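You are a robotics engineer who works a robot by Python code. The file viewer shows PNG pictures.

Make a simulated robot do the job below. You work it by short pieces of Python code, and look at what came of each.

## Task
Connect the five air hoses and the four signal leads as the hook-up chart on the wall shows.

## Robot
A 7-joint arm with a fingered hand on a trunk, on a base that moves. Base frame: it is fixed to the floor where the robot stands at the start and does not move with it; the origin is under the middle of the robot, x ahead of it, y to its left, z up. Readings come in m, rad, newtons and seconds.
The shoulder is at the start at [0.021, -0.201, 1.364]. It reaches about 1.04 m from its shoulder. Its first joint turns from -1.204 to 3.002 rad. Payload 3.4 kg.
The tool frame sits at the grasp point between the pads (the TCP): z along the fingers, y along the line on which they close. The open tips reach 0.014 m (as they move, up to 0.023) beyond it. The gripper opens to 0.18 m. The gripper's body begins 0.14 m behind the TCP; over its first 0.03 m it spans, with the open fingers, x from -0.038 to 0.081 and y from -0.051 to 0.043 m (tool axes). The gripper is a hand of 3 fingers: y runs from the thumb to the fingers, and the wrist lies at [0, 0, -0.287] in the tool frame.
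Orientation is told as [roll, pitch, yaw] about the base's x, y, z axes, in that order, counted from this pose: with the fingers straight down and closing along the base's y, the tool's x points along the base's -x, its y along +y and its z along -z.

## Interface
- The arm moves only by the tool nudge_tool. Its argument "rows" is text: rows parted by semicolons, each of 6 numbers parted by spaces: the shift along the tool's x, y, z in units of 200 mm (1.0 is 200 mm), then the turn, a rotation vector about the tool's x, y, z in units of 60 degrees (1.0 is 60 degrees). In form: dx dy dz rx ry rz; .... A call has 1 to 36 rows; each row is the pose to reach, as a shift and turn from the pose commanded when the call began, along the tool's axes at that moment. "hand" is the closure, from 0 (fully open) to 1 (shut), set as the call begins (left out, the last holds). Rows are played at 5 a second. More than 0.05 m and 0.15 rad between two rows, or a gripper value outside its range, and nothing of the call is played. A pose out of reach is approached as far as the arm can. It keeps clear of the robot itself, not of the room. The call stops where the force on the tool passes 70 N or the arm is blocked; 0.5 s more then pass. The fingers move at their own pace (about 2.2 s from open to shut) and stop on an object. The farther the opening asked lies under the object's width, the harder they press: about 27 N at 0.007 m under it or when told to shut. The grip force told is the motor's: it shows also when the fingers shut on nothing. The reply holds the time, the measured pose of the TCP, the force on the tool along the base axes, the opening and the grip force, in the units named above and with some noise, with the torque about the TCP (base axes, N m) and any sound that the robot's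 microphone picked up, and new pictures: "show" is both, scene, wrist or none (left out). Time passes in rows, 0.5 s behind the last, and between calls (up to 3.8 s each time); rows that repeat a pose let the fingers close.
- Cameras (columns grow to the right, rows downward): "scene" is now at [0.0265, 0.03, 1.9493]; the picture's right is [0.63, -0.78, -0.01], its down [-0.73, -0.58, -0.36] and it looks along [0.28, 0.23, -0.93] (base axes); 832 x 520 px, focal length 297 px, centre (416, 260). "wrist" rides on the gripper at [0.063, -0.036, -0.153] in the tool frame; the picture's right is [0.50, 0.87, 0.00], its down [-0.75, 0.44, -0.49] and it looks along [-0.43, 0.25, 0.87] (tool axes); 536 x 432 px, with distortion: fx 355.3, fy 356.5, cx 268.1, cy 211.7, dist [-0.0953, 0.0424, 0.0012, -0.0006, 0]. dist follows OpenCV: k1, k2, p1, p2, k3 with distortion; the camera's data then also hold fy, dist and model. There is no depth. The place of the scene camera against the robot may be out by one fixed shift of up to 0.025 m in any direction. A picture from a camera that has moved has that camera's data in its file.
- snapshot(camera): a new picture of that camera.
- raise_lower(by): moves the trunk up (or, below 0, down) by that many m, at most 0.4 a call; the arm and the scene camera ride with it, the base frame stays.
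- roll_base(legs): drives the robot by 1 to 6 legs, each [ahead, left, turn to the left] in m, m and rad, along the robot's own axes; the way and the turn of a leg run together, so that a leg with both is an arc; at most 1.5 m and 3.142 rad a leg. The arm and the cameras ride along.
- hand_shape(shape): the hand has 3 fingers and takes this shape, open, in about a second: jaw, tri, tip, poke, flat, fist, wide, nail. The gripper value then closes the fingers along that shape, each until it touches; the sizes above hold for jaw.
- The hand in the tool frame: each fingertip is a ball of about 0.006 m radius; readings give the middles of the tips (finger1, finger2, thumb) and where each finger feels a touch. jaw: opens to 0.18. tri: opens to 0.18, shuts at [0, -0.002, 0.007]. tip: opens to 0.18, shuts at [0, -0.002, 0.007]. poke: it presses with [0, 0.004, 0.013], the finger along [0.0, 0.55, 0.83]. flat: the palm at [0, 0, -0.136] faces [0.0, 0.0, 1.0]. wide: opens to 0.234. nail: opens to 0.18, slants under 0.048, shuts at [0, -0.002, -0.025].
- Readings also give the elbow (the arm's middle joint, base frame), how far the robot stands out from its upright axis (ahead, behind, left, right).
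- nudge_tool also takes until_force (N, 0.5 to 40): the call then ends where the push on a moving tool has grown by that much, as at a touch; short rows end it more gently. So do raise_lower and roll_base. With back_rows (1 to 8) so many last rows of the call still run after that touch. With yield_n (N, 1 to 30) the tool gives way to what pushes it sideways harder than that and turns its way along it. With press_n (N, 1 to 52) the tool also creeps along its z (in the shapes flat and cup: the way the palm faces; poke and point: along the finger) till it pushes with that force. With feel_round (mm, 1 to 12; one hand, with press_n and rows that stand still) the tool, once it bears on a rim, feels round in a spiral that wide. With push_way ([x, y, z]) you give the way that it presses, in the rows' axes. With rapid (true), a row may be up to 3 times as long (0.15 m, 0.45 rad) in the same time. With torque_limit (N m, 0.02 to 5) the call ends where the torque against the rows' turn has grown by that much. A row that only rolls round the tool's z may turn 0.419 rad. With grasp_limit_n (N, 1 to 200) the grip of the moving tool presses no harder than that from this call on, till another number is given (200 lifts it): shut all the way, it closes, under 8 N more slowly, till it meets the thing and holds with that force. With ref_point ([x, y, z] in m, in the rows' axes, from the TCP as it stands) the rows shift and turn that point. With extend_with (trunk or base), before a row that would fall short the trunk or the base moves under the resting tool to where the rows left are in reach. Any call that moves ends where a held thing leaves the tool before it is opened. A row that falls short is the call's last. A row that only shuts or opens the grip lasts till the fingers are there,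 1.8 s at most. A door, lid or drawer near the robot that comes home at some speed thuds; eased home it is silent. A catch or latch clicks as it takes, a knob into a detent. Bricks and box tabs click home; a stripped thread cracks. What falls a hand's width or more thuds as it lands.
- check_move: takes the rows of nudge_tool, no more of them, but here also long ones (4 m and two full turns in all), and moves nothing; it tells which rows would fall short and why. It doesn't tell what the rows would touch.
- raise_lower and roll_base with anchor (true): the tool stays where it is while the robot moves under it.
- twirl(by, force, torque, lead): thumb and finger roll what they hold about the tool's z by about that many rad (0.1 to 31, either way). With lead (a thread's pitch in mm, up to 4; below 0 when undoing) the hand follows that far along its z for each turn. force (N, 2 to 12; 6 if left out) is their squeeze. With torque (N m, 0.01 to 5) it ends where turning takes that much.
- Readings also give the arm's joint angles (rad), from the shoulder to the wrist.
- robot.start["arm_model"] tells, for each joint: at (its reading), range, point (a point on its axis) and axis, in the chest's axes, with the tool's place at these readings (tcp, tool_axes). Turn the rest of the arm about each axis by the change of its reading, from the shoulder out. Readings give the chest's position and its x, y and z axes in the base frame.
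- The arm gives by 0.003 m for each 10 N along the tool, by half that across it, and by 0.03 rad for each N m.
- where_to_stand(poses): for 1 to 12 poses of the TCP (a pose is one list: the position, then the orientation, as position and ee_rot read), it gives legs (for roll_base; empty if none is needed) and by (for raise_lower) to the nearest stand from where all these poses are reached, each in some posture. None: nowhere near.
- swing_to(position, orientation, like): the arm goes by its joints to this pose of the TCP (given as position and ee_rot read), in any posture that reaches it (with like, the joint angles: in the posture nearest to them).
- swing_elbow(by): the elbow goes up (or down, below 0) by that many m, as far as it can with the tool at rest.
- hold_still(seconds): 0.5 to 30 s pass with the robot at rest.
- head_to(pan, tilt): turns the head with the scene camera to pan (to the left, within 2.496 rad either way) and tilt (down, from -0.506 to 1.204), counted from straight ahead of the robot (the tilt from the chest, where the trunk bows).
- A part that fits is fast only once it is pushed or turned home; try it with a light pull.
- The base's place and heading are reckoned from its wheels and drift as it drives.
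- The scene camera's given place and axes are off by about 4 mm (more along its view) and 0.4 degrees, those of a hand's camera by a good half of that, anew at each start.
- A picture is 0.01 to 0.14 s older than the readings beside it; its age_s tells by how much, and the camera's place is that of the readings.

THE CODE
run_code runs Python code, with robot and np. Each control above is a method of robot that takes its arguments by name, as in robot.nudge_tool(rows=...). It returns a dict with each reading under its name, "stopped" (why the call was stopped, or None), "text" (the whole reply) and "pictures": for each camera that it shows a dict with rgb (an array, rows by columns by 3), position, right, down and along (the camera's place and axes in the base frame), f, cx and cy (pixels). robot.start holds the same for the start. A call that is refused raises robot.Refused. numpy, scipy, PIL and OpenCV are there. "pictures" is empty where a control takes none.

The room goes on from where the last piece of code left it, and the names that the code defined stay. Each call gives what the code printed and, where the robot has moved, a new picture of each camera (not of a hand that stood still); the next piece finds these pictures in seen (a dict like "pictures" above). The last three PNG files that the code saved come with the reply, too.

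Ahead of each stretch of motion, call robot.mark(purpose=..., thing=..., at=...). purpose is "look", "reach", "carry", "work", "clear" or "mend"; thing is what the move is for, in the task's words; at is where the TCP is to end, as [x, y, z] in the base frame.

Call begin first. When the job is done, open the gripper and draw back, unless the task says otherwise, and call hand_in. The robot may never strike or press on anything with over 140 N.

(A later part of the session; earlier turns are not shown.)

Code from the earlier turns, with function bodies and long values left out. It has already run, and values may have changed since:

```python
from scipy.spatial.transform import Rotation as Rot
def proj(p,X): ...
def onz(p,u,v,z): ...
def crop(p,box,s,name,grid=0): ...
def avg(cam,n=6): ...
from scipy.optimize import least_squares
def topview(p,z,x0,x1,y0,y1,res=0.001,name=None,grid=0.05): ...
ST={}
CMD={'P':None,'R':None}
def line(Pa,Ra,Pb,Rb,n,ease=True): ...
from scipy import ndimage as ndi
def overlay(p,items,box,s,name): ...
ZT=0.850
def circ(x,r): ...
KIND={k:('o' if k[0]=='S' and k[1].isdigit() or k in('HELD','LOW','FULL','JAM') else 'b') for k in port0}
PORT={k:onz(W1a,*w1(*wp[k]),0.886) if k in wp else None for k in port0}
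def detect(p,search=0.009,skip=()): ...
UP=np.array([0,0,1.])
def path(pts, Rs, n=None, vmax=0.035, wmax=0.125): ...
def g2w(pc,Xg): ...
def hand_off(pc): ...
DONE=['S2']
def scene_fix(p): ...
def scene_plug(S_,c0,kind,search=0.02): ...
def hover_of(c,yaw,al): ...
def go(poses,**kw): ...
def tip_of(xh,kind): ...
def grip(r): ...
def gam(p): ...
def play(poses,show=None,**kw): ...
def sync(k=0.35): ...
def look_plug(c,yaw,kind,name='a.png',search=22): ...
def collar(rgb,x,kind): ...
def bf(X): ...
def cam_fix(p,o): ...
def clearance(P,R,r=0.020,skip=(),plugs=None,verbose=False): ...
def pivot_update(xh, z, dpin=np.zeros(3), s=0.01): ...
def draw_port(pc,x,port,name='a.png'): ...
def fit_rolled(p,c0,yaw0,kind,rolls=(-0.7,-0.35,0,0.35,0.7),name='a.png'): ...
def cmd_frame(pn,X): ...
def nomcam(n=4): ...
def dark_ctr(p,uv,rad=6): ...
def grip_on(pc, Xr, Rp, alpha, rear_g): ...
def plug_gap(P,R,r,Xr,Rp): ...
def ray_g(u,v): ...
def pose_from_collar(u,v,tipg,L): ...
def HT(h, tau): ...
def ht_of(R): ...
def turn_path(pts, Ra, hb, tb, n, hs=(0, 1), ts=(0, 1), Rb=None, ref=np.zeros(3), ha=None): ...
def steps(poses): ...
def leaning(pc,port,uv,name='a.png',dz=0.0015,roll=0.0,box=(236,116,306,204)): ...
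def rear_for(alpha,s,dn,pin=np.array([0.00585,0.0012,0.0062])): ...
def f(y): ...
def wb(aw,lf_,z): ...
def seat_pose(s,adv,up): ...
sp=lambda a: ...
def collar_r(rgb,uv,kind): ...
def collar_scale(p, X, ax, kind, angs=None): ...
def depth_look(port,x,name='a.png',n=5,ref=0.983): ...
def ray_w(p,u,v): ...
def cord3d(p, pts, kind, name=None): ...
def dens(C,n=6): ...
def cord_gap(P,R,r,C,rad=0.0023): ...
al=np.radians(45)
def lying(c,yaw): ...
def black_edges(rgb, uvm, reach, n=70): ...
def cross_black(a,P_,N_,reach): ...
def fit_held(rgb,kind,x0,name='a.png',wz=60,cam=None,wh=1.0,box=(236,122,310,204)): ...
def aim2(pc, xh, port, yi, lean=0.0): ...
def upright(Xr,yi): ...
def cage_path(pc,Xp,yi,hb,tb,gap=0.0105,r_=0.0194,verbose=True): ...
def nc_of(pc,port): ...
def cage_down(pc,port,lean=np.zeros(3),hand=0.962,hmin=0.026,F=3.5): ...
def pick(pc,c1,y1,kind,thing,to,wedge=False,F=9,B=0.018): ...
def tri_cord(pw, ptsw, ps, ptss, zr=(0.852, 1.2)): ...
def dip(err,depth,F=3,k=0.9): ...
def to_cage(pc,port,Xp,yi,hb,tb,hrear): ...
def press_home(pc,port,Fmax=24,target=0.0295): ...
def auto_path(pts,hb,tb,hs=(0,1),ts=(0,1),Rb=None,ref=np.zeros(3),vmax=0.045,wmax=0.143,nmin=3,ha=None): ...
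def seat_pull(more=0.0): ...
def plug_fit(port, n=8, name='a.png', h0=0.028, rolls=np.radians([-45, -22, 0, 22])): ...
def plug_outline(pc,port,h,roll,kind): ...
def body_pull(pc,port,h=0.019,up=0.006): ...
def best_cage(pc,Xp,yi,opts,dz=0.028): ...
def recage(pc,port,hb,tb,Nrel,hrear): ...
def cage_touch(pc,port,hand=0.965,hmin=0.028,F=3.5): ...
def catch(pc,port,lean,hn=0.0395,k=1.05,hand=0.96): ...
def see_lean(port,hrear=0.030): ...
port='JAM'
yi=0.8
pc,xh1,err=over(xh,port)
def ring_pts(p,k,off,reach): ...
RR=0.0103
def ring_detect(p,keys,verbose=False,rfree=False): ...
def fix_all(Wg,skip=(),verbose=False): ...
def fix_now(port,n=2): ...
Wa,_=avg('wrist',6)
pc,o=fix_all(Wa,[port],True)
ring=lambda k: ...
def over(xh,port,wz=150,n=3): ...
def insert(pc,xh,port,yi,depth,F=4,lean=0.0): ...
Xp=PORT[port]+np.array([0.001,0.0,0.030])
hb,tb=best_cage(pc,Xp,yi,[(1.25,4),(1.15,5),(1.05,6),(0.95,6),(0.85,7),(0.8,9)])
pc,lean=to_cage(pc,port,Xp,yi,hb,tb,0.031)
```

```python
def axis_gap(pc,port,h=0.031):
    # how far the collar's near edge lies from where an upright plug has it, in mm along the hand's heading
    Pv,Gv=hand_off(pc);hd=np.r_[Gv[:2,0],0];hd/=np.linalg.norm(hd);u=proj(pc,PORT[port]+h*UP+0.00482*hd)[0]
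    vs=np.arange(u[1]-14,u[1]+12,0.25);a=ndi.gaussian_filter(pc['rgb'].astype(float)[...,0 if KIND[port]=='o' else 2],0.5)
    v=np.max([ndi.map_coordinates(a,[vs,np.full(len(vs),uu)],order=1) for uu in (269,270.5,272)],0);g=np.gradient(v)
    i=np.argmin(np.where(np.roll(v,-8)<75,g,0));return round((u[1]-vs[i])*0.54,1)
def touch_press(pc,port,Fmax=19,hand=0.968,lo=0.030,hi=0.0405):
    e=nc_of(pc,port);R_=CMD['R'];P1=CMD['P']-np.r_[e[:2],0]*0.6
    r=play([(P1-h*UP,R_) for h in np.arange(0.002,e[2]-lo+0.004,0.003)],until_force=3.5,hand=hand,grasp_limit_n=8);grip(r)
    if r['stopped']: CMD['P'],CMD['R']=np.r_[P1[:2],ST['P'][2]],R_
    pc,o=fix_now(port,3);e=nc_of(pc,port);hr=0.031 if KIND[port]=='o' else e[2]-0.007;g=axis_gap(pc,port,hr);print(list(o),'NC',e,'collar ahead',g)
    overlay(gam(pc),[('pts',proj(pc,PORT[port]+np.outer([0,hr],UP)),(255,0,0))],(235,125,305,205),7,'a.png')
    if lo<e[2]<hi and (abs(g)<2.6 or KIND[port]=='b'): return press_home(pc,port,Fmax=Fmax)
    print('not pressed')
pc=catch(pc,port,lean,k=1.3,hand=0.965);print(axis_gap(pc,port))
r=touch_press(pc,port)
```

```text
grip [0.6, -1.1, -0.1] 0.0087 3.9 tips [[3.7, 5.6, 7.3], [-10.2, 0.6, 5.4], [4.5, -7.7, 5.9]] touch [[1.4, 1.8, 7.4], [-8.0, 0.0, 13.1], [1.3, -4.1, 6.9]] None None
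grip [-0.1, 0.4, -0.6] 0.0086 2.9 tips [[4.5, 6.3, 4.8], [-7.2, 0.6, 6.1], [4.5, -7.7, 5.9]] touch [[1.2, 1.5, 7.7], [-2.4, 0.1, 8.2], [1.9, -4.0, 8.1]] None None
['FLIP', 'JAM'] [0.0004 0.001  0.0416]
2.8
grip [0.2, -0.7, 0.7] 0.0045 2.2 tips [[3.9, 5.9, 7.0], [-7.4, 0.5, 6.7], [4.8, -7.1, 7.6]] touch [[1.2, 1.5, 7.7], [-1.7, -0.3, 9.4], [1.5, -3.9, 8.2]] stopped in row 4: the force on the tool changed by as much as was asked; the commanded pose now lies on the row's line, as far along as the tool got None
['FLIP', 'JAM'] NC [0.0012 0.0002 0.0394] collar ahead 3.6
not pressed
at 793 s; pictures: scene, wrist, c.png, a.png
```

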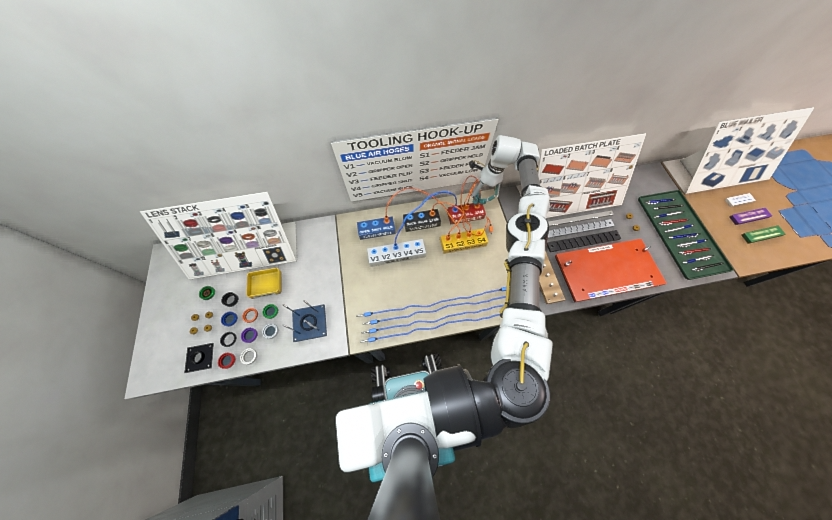

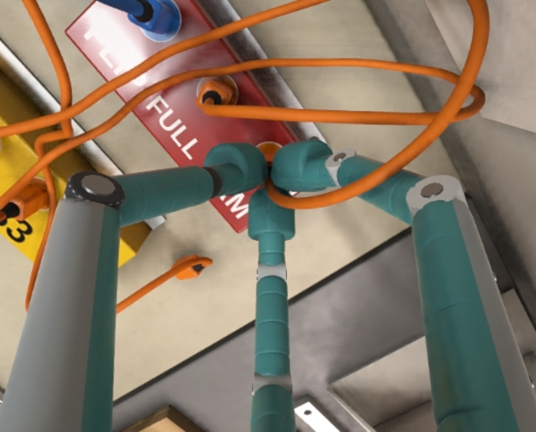

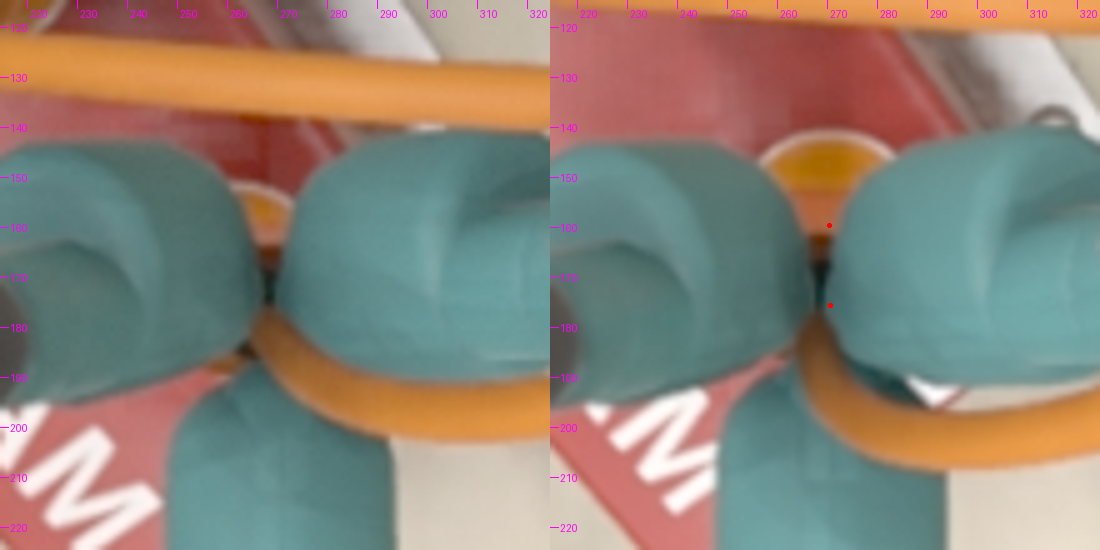

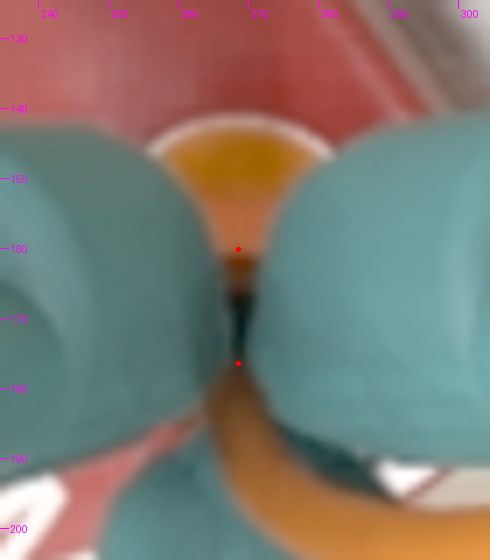

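```python
pc,o=fix_now(port,2);r=press_home(pc,port,Fmax=19)
```

```text
0.009 NC [ 2.9 -0.5 35.7] [-0.7, -1.4, 9.7] None None
0.015 NC [ 1.7 -1.4 29.2] [0.0, -1.9, 10.8] snap None
grip [0.0, -1.9, 10.8] 0.0053 0.9 tips [[4.1, 6.4, 7.6], [-5.9, -0.2, 5.5], [5.0, -8.5, 8.4]] touch [[3.0, 2.6, 9.9], [-4.4, -0.2, 10.6], [2.6, -4.4, 8.8]] None snap
['FLIP', 'FULL'] NC [ 0.0018 -0.0008  0.033 ]
at 795 s; pictures: scene, wrist, b.png
```

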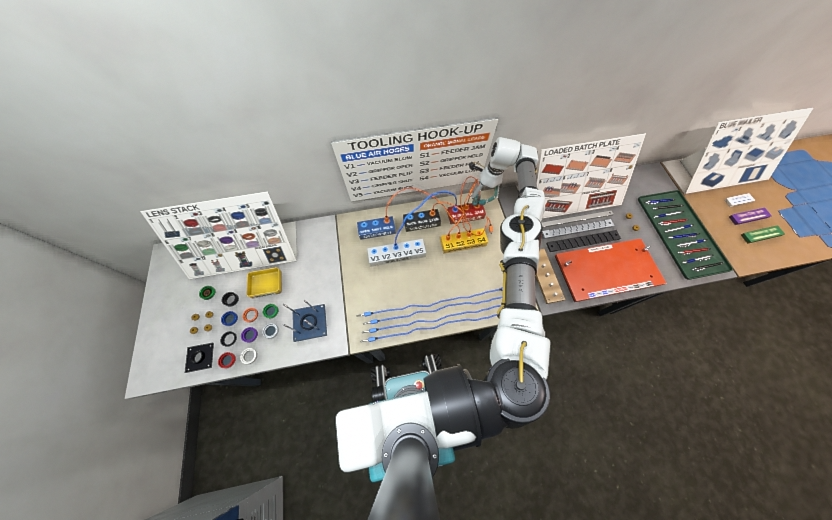

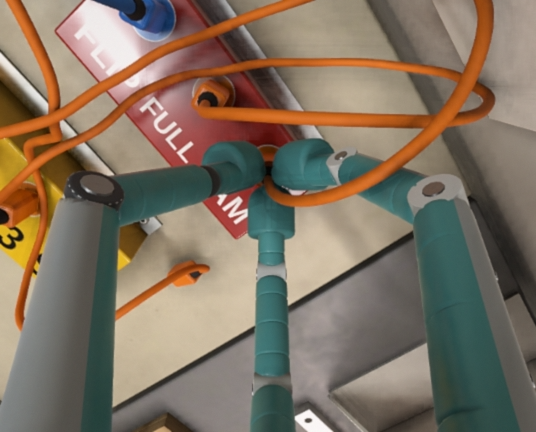

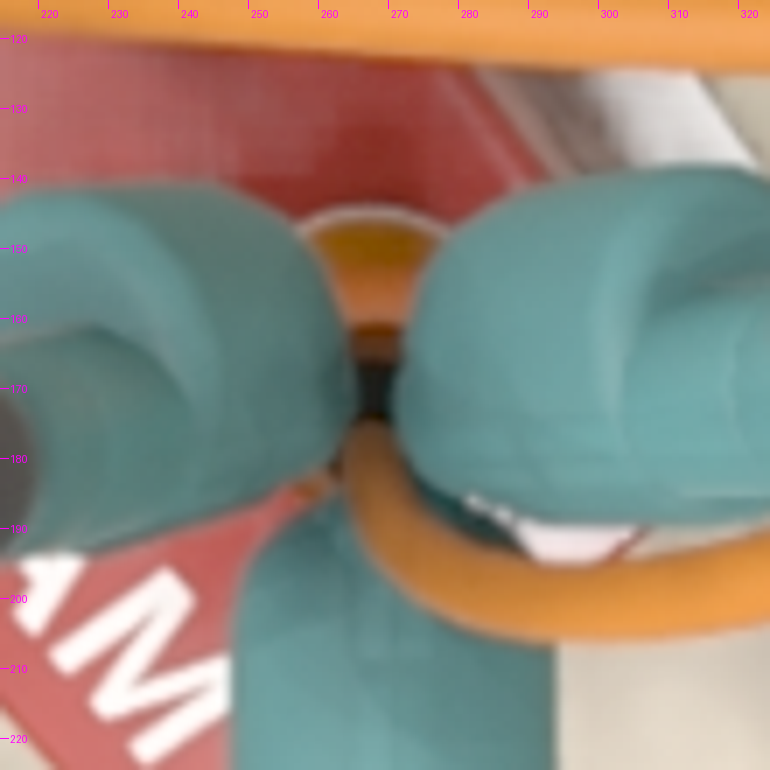

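```python
DONE.append('JAM')
def leave(pts_after,hb,tb,hs=(0.35,1),ts=(0.3,1),Rb=None,back=0.018,up=0.02,dirn=None):
    # unload, then rows that open and back the cage off the lead toward the given points
    R_=CMD['R'];P0=np.r_[CMD['P'][:2],ST['P'][2]+0.002];play([(P0,R_)]);h0,t0=ht_of(R_);a=h0+np.pi if dirn is None else dirn;u=np.array([np.cos(a),np.sin(a),0])
    return [(P0,R_)]+auto_path([P0,P0+back*u+up*UP]+[np.array(p,float) for p in pts_after],hb,tb,hs=hs,ts=ts,Rb=Rb,ha=h0)
Pe=np.array([0.725,-0.115,1.01])
robot.mark(purpose='clear',thing='signal lead plug in FEEDER JAM',at=Pe.tolist())
poses=leave([[0.815,-0.085,0.985],Pe],0.6,np.radians(22))
r=go(poses,hand=0.86,grasp_limit_n=9);sync();grip(r)
pc,o=fix_now('S1',5);print(list(o));crop(gam(pc),(100,0,450,260),3,'a.png',20)
Sx,_=avg('scene',8);Ss=scene_fix(Sx);crop(gam(Sx),(425,190,505,260),13,'b.png',5)
```

```text
grip [-0.9, 0.2, -0.5] 0.0256 0.1 tips [[8.6, 16.1, 6.8], [-18.6, 0.0, 7.0], [9.5, -16.1, 7.0]] touch [] None None
['S4', 'S1', 'S2', 'S3']
at 798 s; pictures: scene, wrist, a.png, b.png
```

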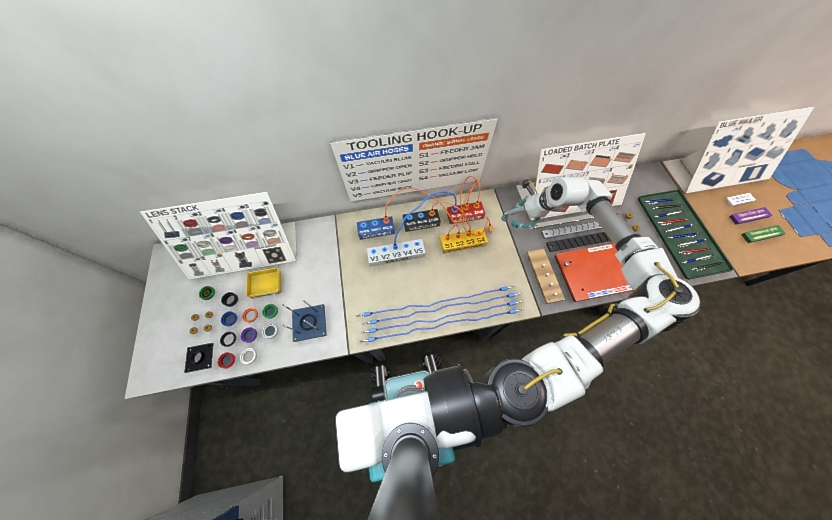

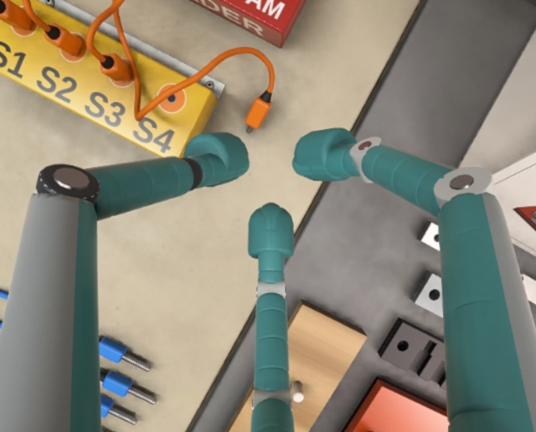

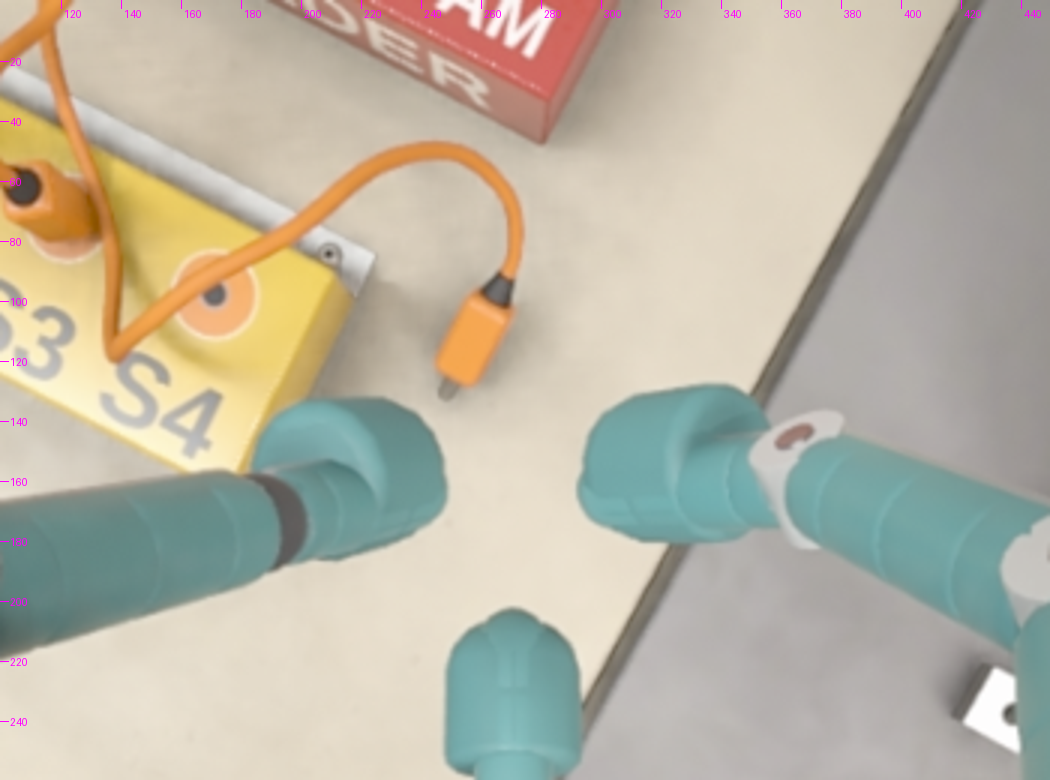

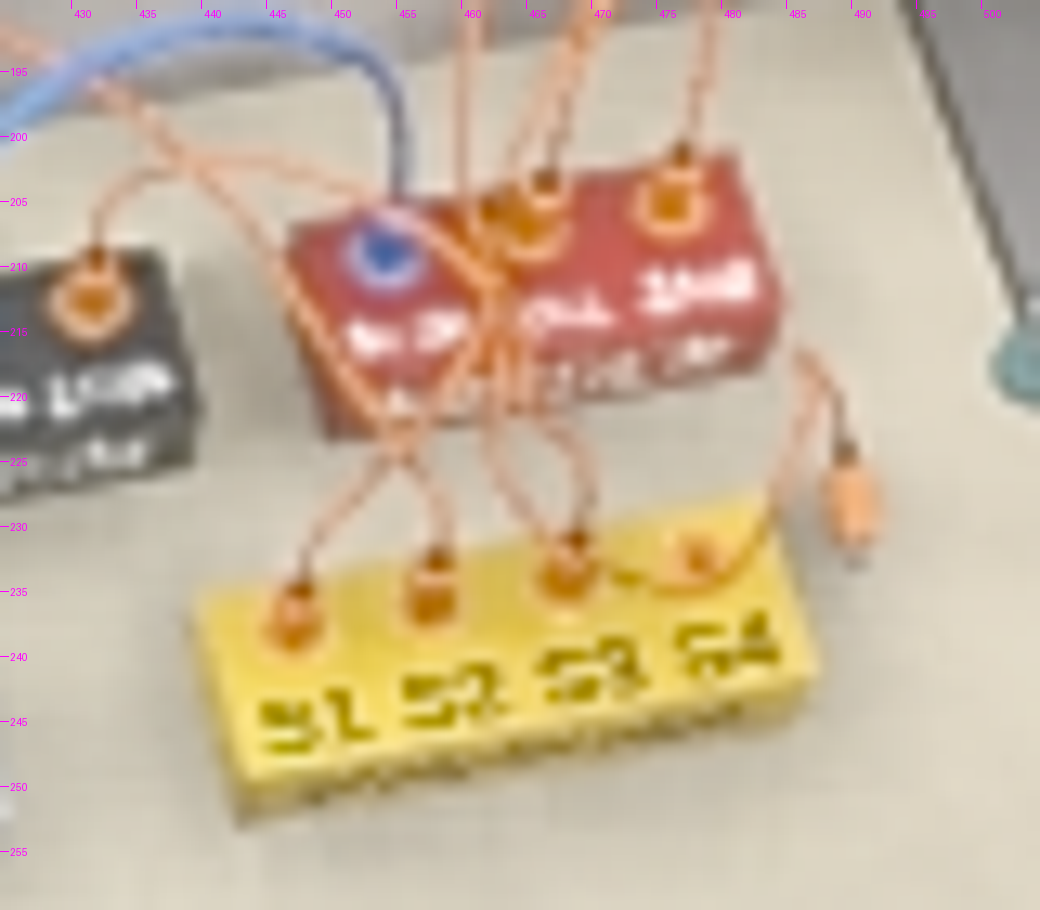

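```python
c=onz(pc,258,113,0.858);x=fit_rolled(pc,c,3.25,'o',name='b.png');print(bf(x[:3]))
c=x[:3].copy();yaw=x[3]
hw=yaw+np.pi/2+1.047-2*np.pi;Rw=HT(hw,0);nn=np.array([np.cos(yaw+np.pi/2),np.sin(yaw+np.pi/2),0])
Pw=np.r_[cmd_frame(pc,c)[:2],ZT+0.0152]-0.003*nn;print(hw,clearance(Pw,Rw,0.025))
P0=CMD['P'].copy();poses=auto_path([P0,Pw+[-0.015,-0.02,0.085],Pw+0.032*UP+[0,-0.004,0]],hw,0)
robot.mark(purpose='reach',thing='free plug of the S4 signal lead, to slide it out',at=Pw.tolist())
r=go(poses,hand=0.81);sync();grip(r)
pc,o=fix_now('S1',4);x=fit_rolled(pc,c,yaw,'o',name='a.png');print(list(o))
```

```text
plug [ 0.7666 -0.0735  0.8589] yaw 3.264 roll/pitch [-10.8  -6.9] 63
[-0.1049 -0.2304  0.8589]
-0.40173459895777786 (0.0067, 'f2 mid / block')
grip [0.3, 0.4, -0.1] 0.0345 0.1 tips [[11.9, 21.2, 7.5], [-22.7, 0.1, 7.3], [11.8, -21.5, 7.1]] touch [] None None
plug [ 0.7663 -0.0741  0.8606] yaw 3.259 roll/pitch [ 1.1 25. ] 57
['S4', 'S2', 'S3', 'JAM']
at 801 s; pictures: scene, wrist, b.png, a.png
```

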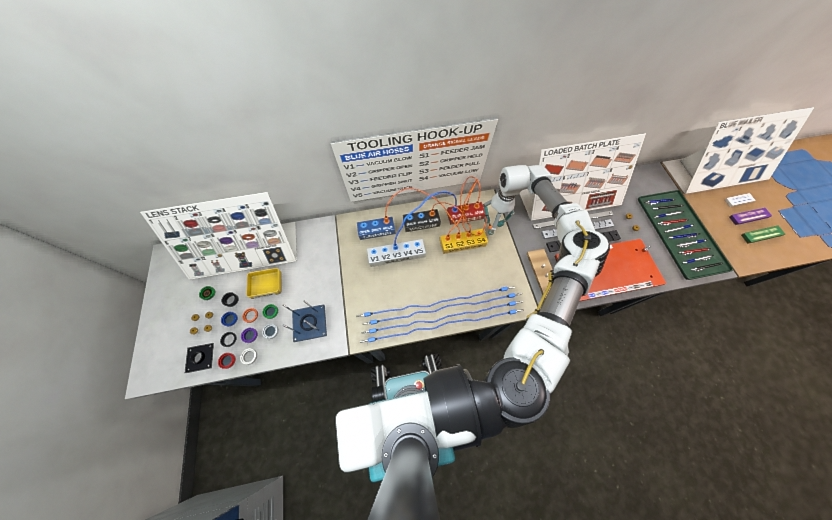

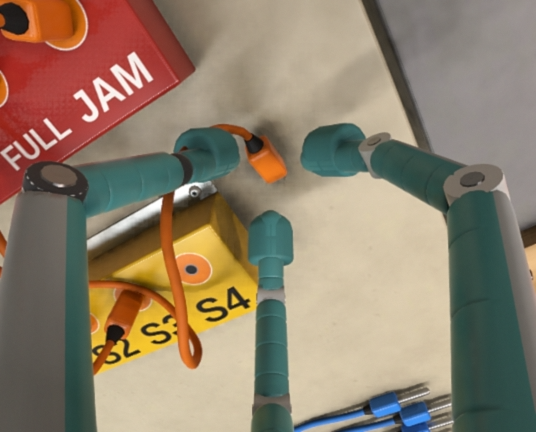

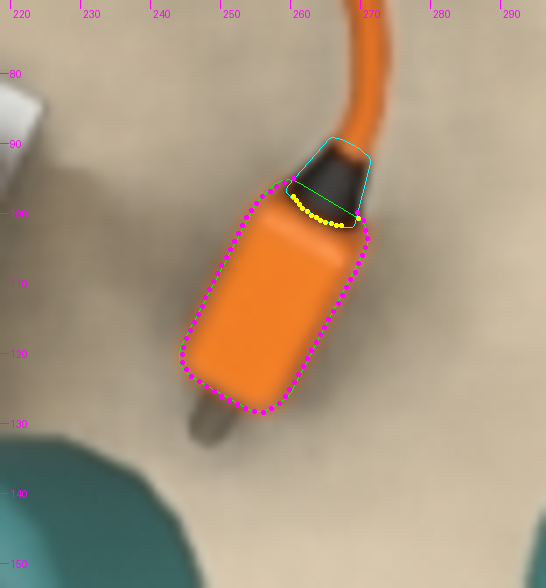

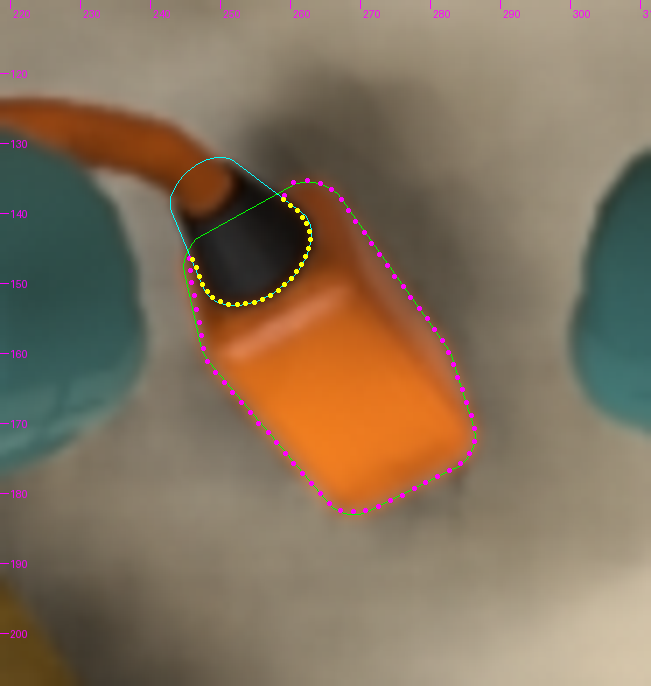

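```python
c=x[:3].copy();yaw=x[3];Pw=np.r_[cmd_frame(pc,c)[:2],ZT+0.0165]-0.003*nn
r=play(line(CMD['P'],CMD['R'],Pw,Rw,4),until_force=3);print(r['stopped'],ST['P']-Pw)
r=play([(Pw,Rw)]*3,hand=0.925,grasp_limit_n=6);grip(r)
Wa,_=avg('wrist',2);crop(gam(Wa),(190,100,350,240),5,'a.png',10)
```

```text
None [0.0006 0.0003 0.0007]
grip [0.2, 0.3, 0.4] 0.0147 4.9 tips [[6.9, 14.1, 7.9], [-9.6, -1.2, 6.5], [5.4, -8.1, 5.6]] touch [[3.1, 12.1, 7.9], [-6.5, 2.5, 6.0], [3.9, -5.9, 5.4]] None None
at 805 s; pictures: scene, wrist, a.png
```

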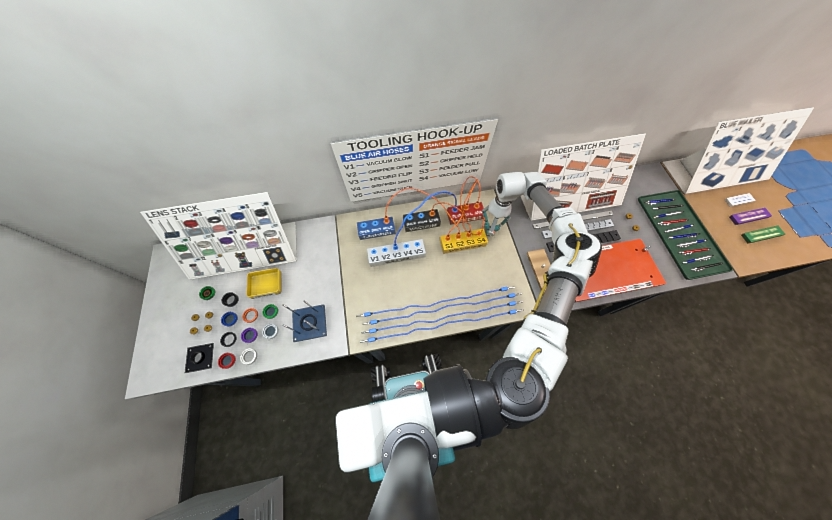

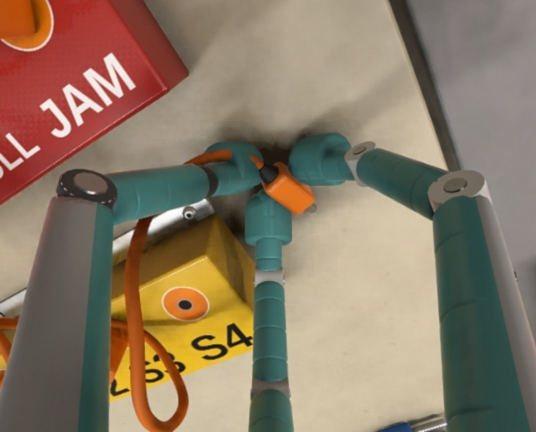

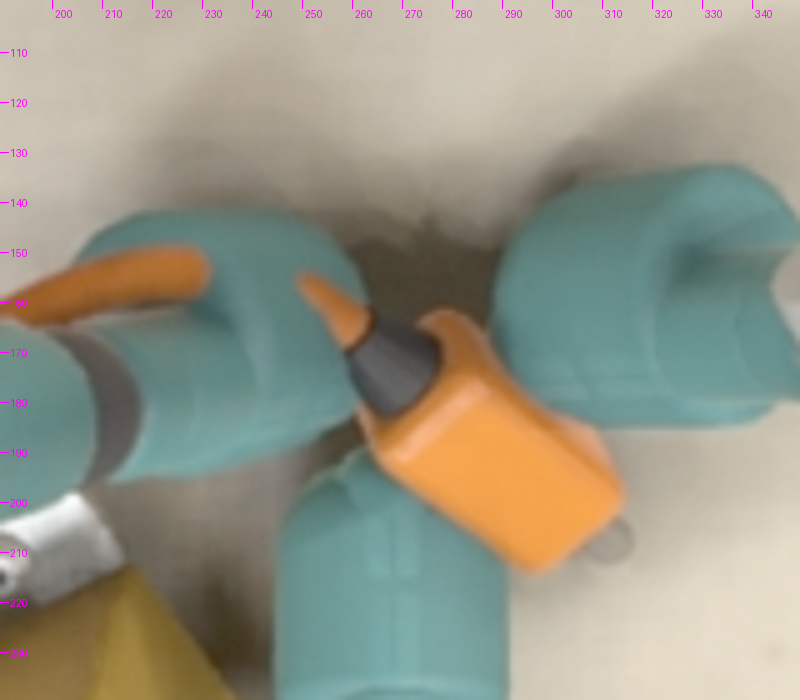

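```python
Pe=np.array([0.612,-0.078,Pw[2]-0.001]);robot.mark(purpose='carry',thing='free plug of the S4 signal lead, slid out for the grip',at=Pe.tolist())
poses=auto_path([Pw,[0.715,-0.108,Pw[2]+0.004],[0.655,-0.103,Pw[2]+0.003],Pe],hw+1.1,0,hs=(0.25,1),wmax=0.12)
print(len(poses),min(clearance(P,R,0.012) for P,R in poses))
r=go(poses);sync();grip(r)
pn=nomcam(3);crop(gam(pn),(190,100,350,240),5,'a.png',10)
Sx,_=avg('scene',4);crop(gam(Sx),(425,190,535,290),9,'b.png',10)
```

```text
17 (0.0155, 'f2 mid / block')
grip [0.6, 0.3, 0.1] 0.0118 0.1 tips [[8.2, 14.1, 6.9], [-12.5, -1.3, 6.1], [5.5, -8.7, 6.8]] touch [[4.6, 9.6, 6.9], [-8.6, 2.9, 7.6], [3.1, -5.6, 7.7]] None None
at 809 s; pictures: scene, wrist, a.png, b.png
```

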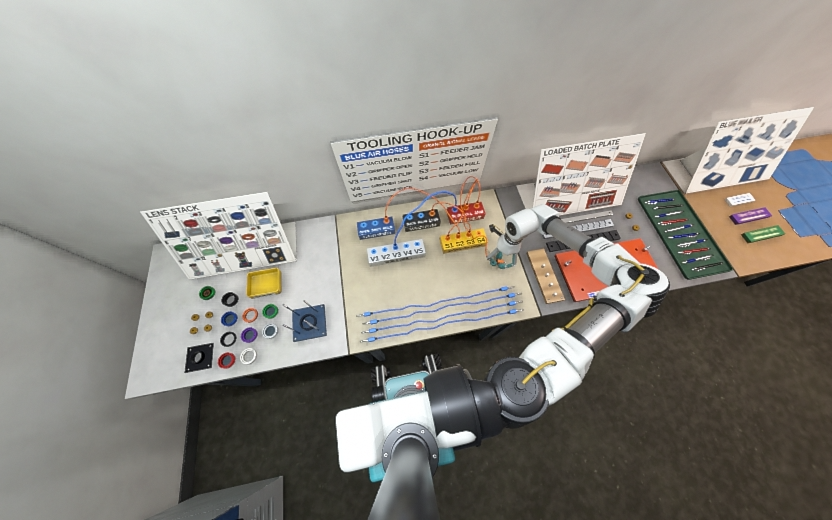

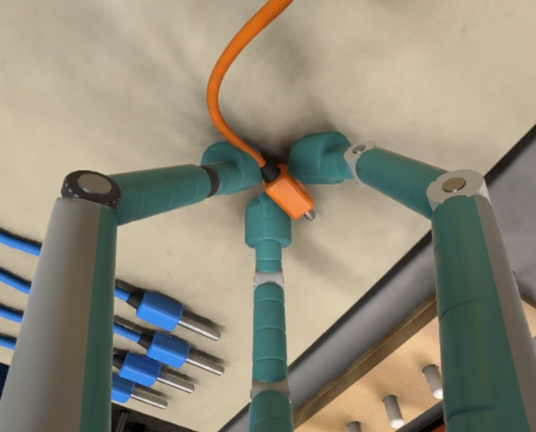

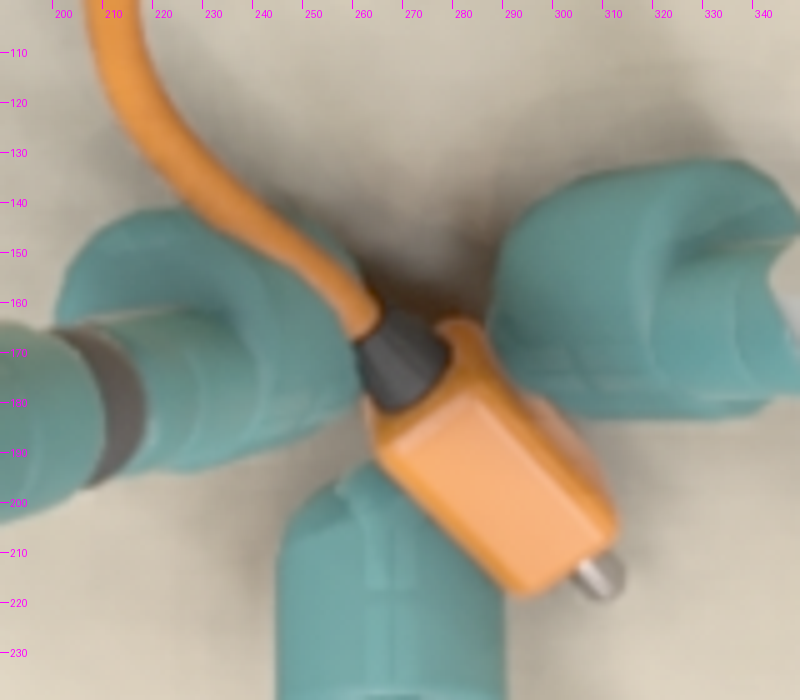

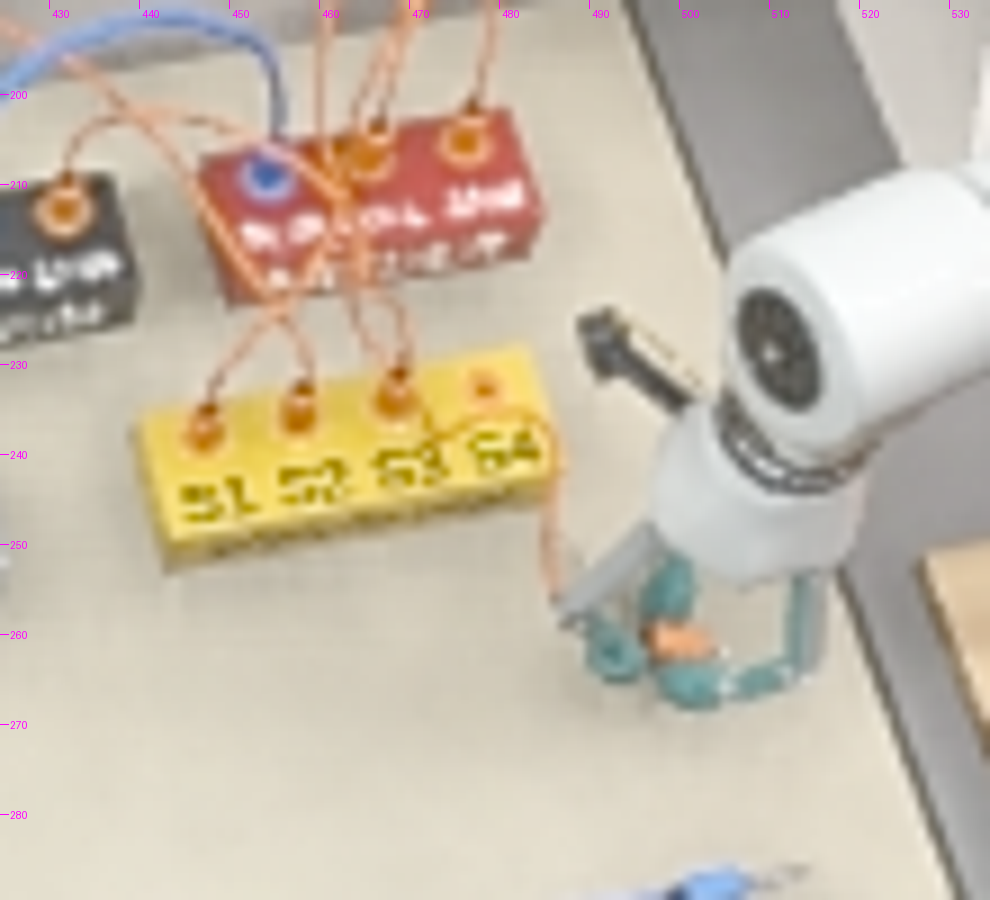

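```python
P0=CMD['P'].copy();R_=CMD['R'];h0,_=ht_of(R_);Pe=np.array([0.582,-0.076,ZT+0.0148])
r=go(auto_path([P0,0.5*(P0+Pe)+0.0002*UP,Pe],h0-0.12,0));R_=CMD['R']
yaw=-1.75;d_=np.array([np.cos(yaw),np.sin(yaw),0]);c=Pe+0.012*d_;c[2]=0.857
Pa,Rk,Pk=hover_of(c,yaw,al);hb,tb=ht_of(Rk);P0=CMD['P'].copy()
poses=[(P0,R_)]+auto_path([P0,P0+0.022*UP,Pa],hb,tb,hs=(0.3,1),ts=(0.3,1),Rb=Rk)
robot.mark(purpose='reach',thing='free plug of the S4 signal lead',at=list(Pk))
r=go(poses,hand=0.85,grasp_limit_n=9);sync();grip(r)
pn=nomcam(4);crop(gam(pn),(150,0,400,200),4,'b.png',10)
x=fit_rolled(pn,c,yaw,'o',name='a.png')
```

```text
grip [-0.1, 0.4, -0.1] 0.0278 0.0 tips [[10.0, 16.5, 7.0], [-20.3, 0.0, 6.8], [10.0, -17.4, 7.2]] touch [[7.7, 13.3, 3.7], None, None] None None
plug [ 0.583  -0.09    0.8587] yaw -1.797 roll/pitch [21.8  2.6] 21
at 815 s; pictures: scene, wrist, b.png, a.png
```

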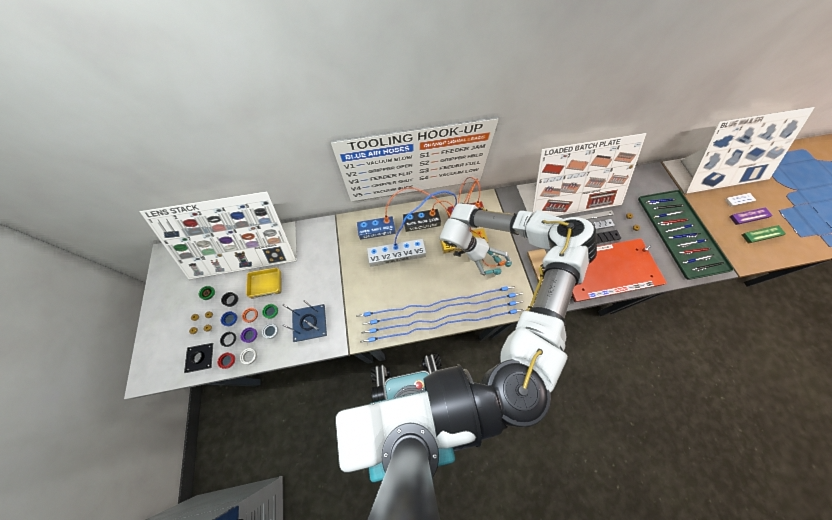

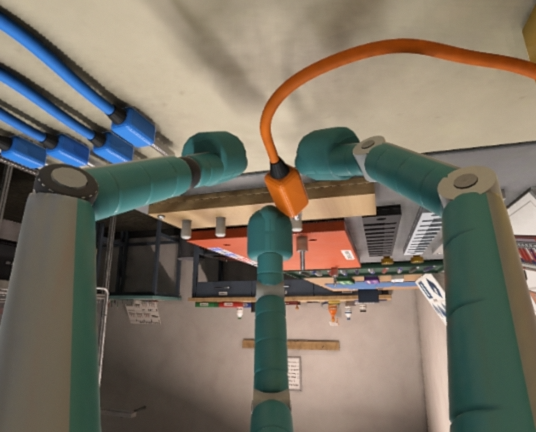

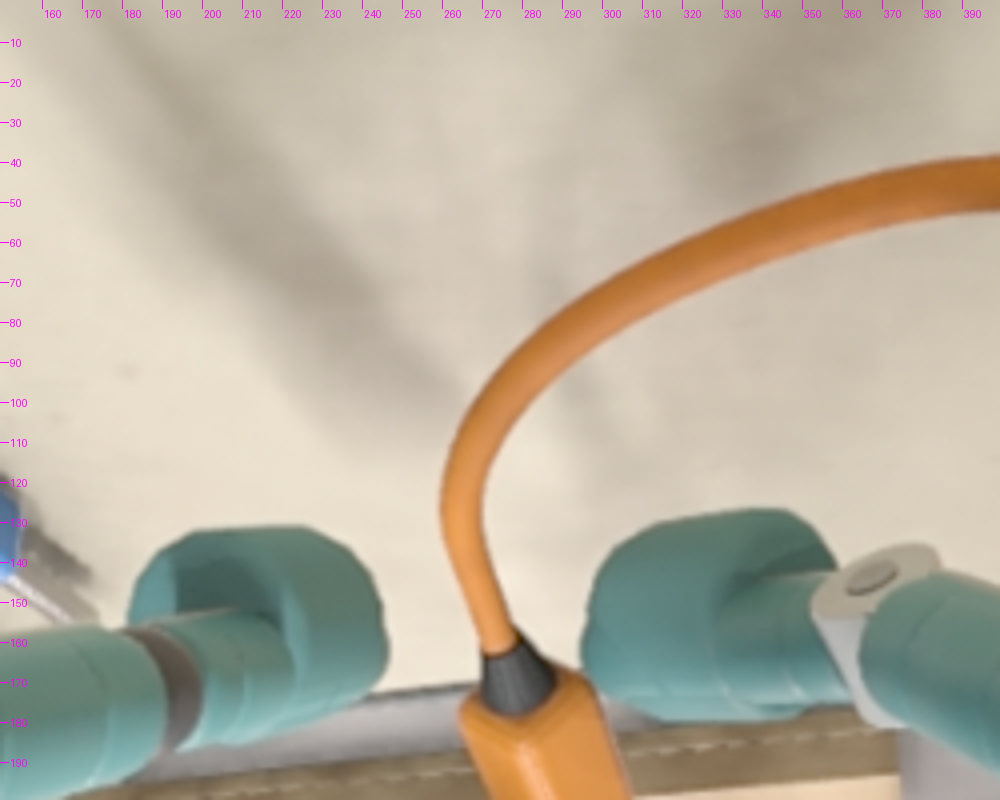

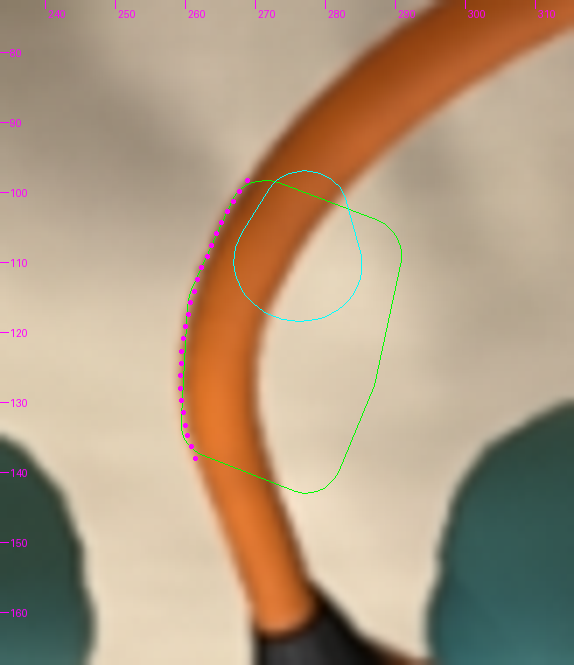

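```python
P0=CMD['P'].copy();R_=CMD['R']
robot.mark(purpose='mend',thing='free plug of the S4 signal lead',at=(P0-0.025*UP).tolist())
r=play([(P0-0.012*UP,R_),(P0-0.024*UP,R_),(P0-0.027*UP,R_)],hand=0.72);grip(r)
pn=nomcam(4);crop(gam(pn),(170,30,400,230),4.5,'a.png',10)
```

```text
grip [1.2, 0.3, 1.9] 0.0503 0.0 tips [[16.8, 28.3, 7.0], [-31.8, 0.6, 6.3], [15.4, -26.6, 6.8]] touch [None, None, [13.5, -28.7, 14.3]] None None
at 816 s; pictures: scene, wrist, a.png
```

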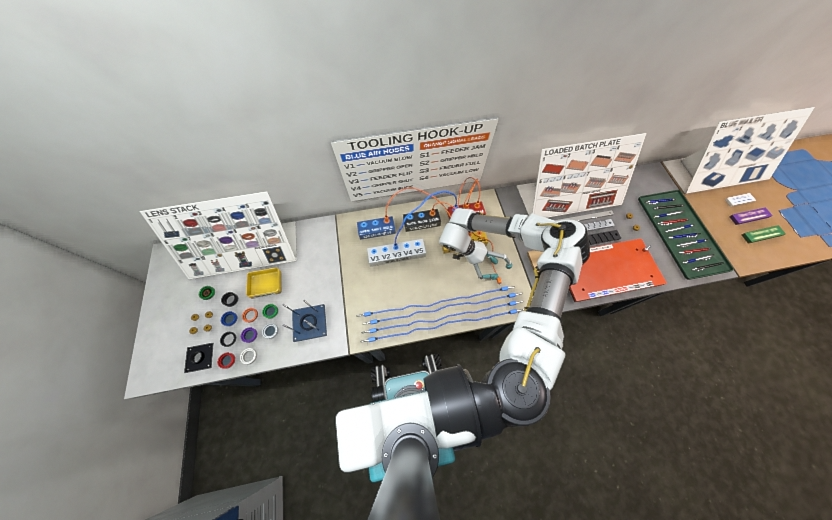

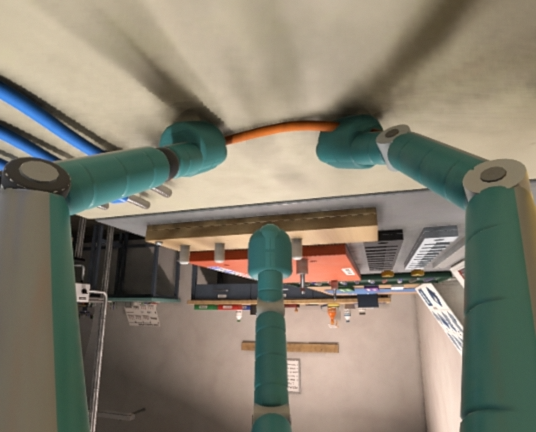

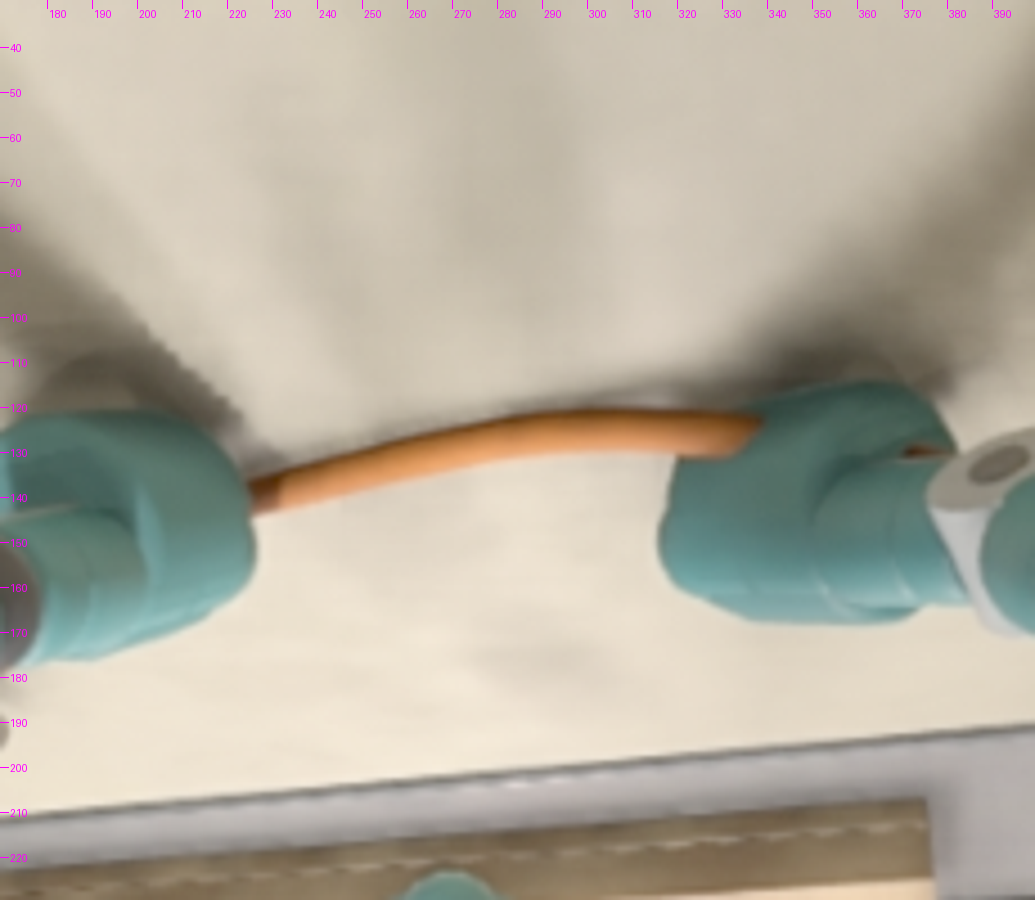

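```python
Sx,_=avg('scene',5);Ss=scene_fix(Sx);topview(Ss,0.857,0.46,0.76,-0.18,0.06,res=0.0004,name='b.png',grid=0.02)
c,yy,sz=scene_plug(Ss,np.array([0.535,-0.09]),'o',0.025);print(c,yy,sz)
```

```text
[ 0.5359 -0.0668  0.857 ] 1.4417935502920807 [0.0105 0.0161]
at 816 s; pictures: b.png
```

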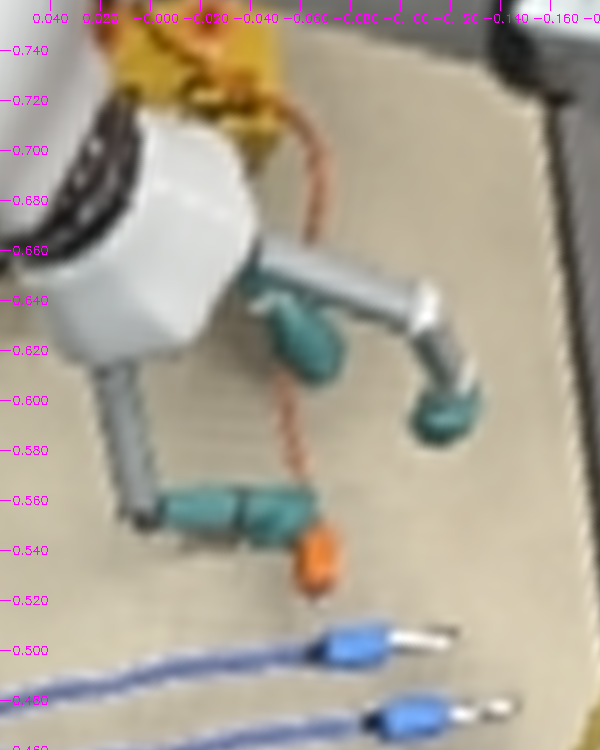

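```python
c=np.array([0.538,-0.066,0.857]);yaw=3.25
Pa,Rk,Pk=hover_of(c,yaw,al);hb,tb=ht_of(Rk);P0=CMD['P'].copy();Pa=Pa-0.005*UP
poses=auto_path([P0,P0+[-0.003,0.0,0.028],P0+[-0.015,0.003,0.04],Pa],hb,tb,hs=(0.2,1),ts=(0.2,1),Rb=Rk)
print(hb,len(poses),min(clearance(P,R,0.02) for P,R in poses+[(Pk,Rk)]))
robot.mark(purpose='reach',thing='free plug of the S4 signal lead',at=list(Pk))
r=go(poses,hand=0.86);sync();grip(r)
pc,c1,y1=look_plug(c,yaw,'o',search=22)
x=fit_rolled(pc,c1,y1,'o',name='a.png')
```

```text
0.1084073464102068 15 (0.0233, 'camera / block')
grip [-0.3, 0.5, -0.1] 0.0261 0.2 tips [[9.6, 15.8, 7.3], [-19.2, -0.3, 7.6], [9.7, -16.6, 7.2]] touch [] None None
plug [ 0.5297 -0.054   0.8571] 2.664 res 0.26 20 ports []
plug [ 0.5374 -0.0556  0.8585] yaw 2.691 roll/pitch [-35.7  -0.2] 45
at 820 s; pictures: scene, wrist, a.png
```

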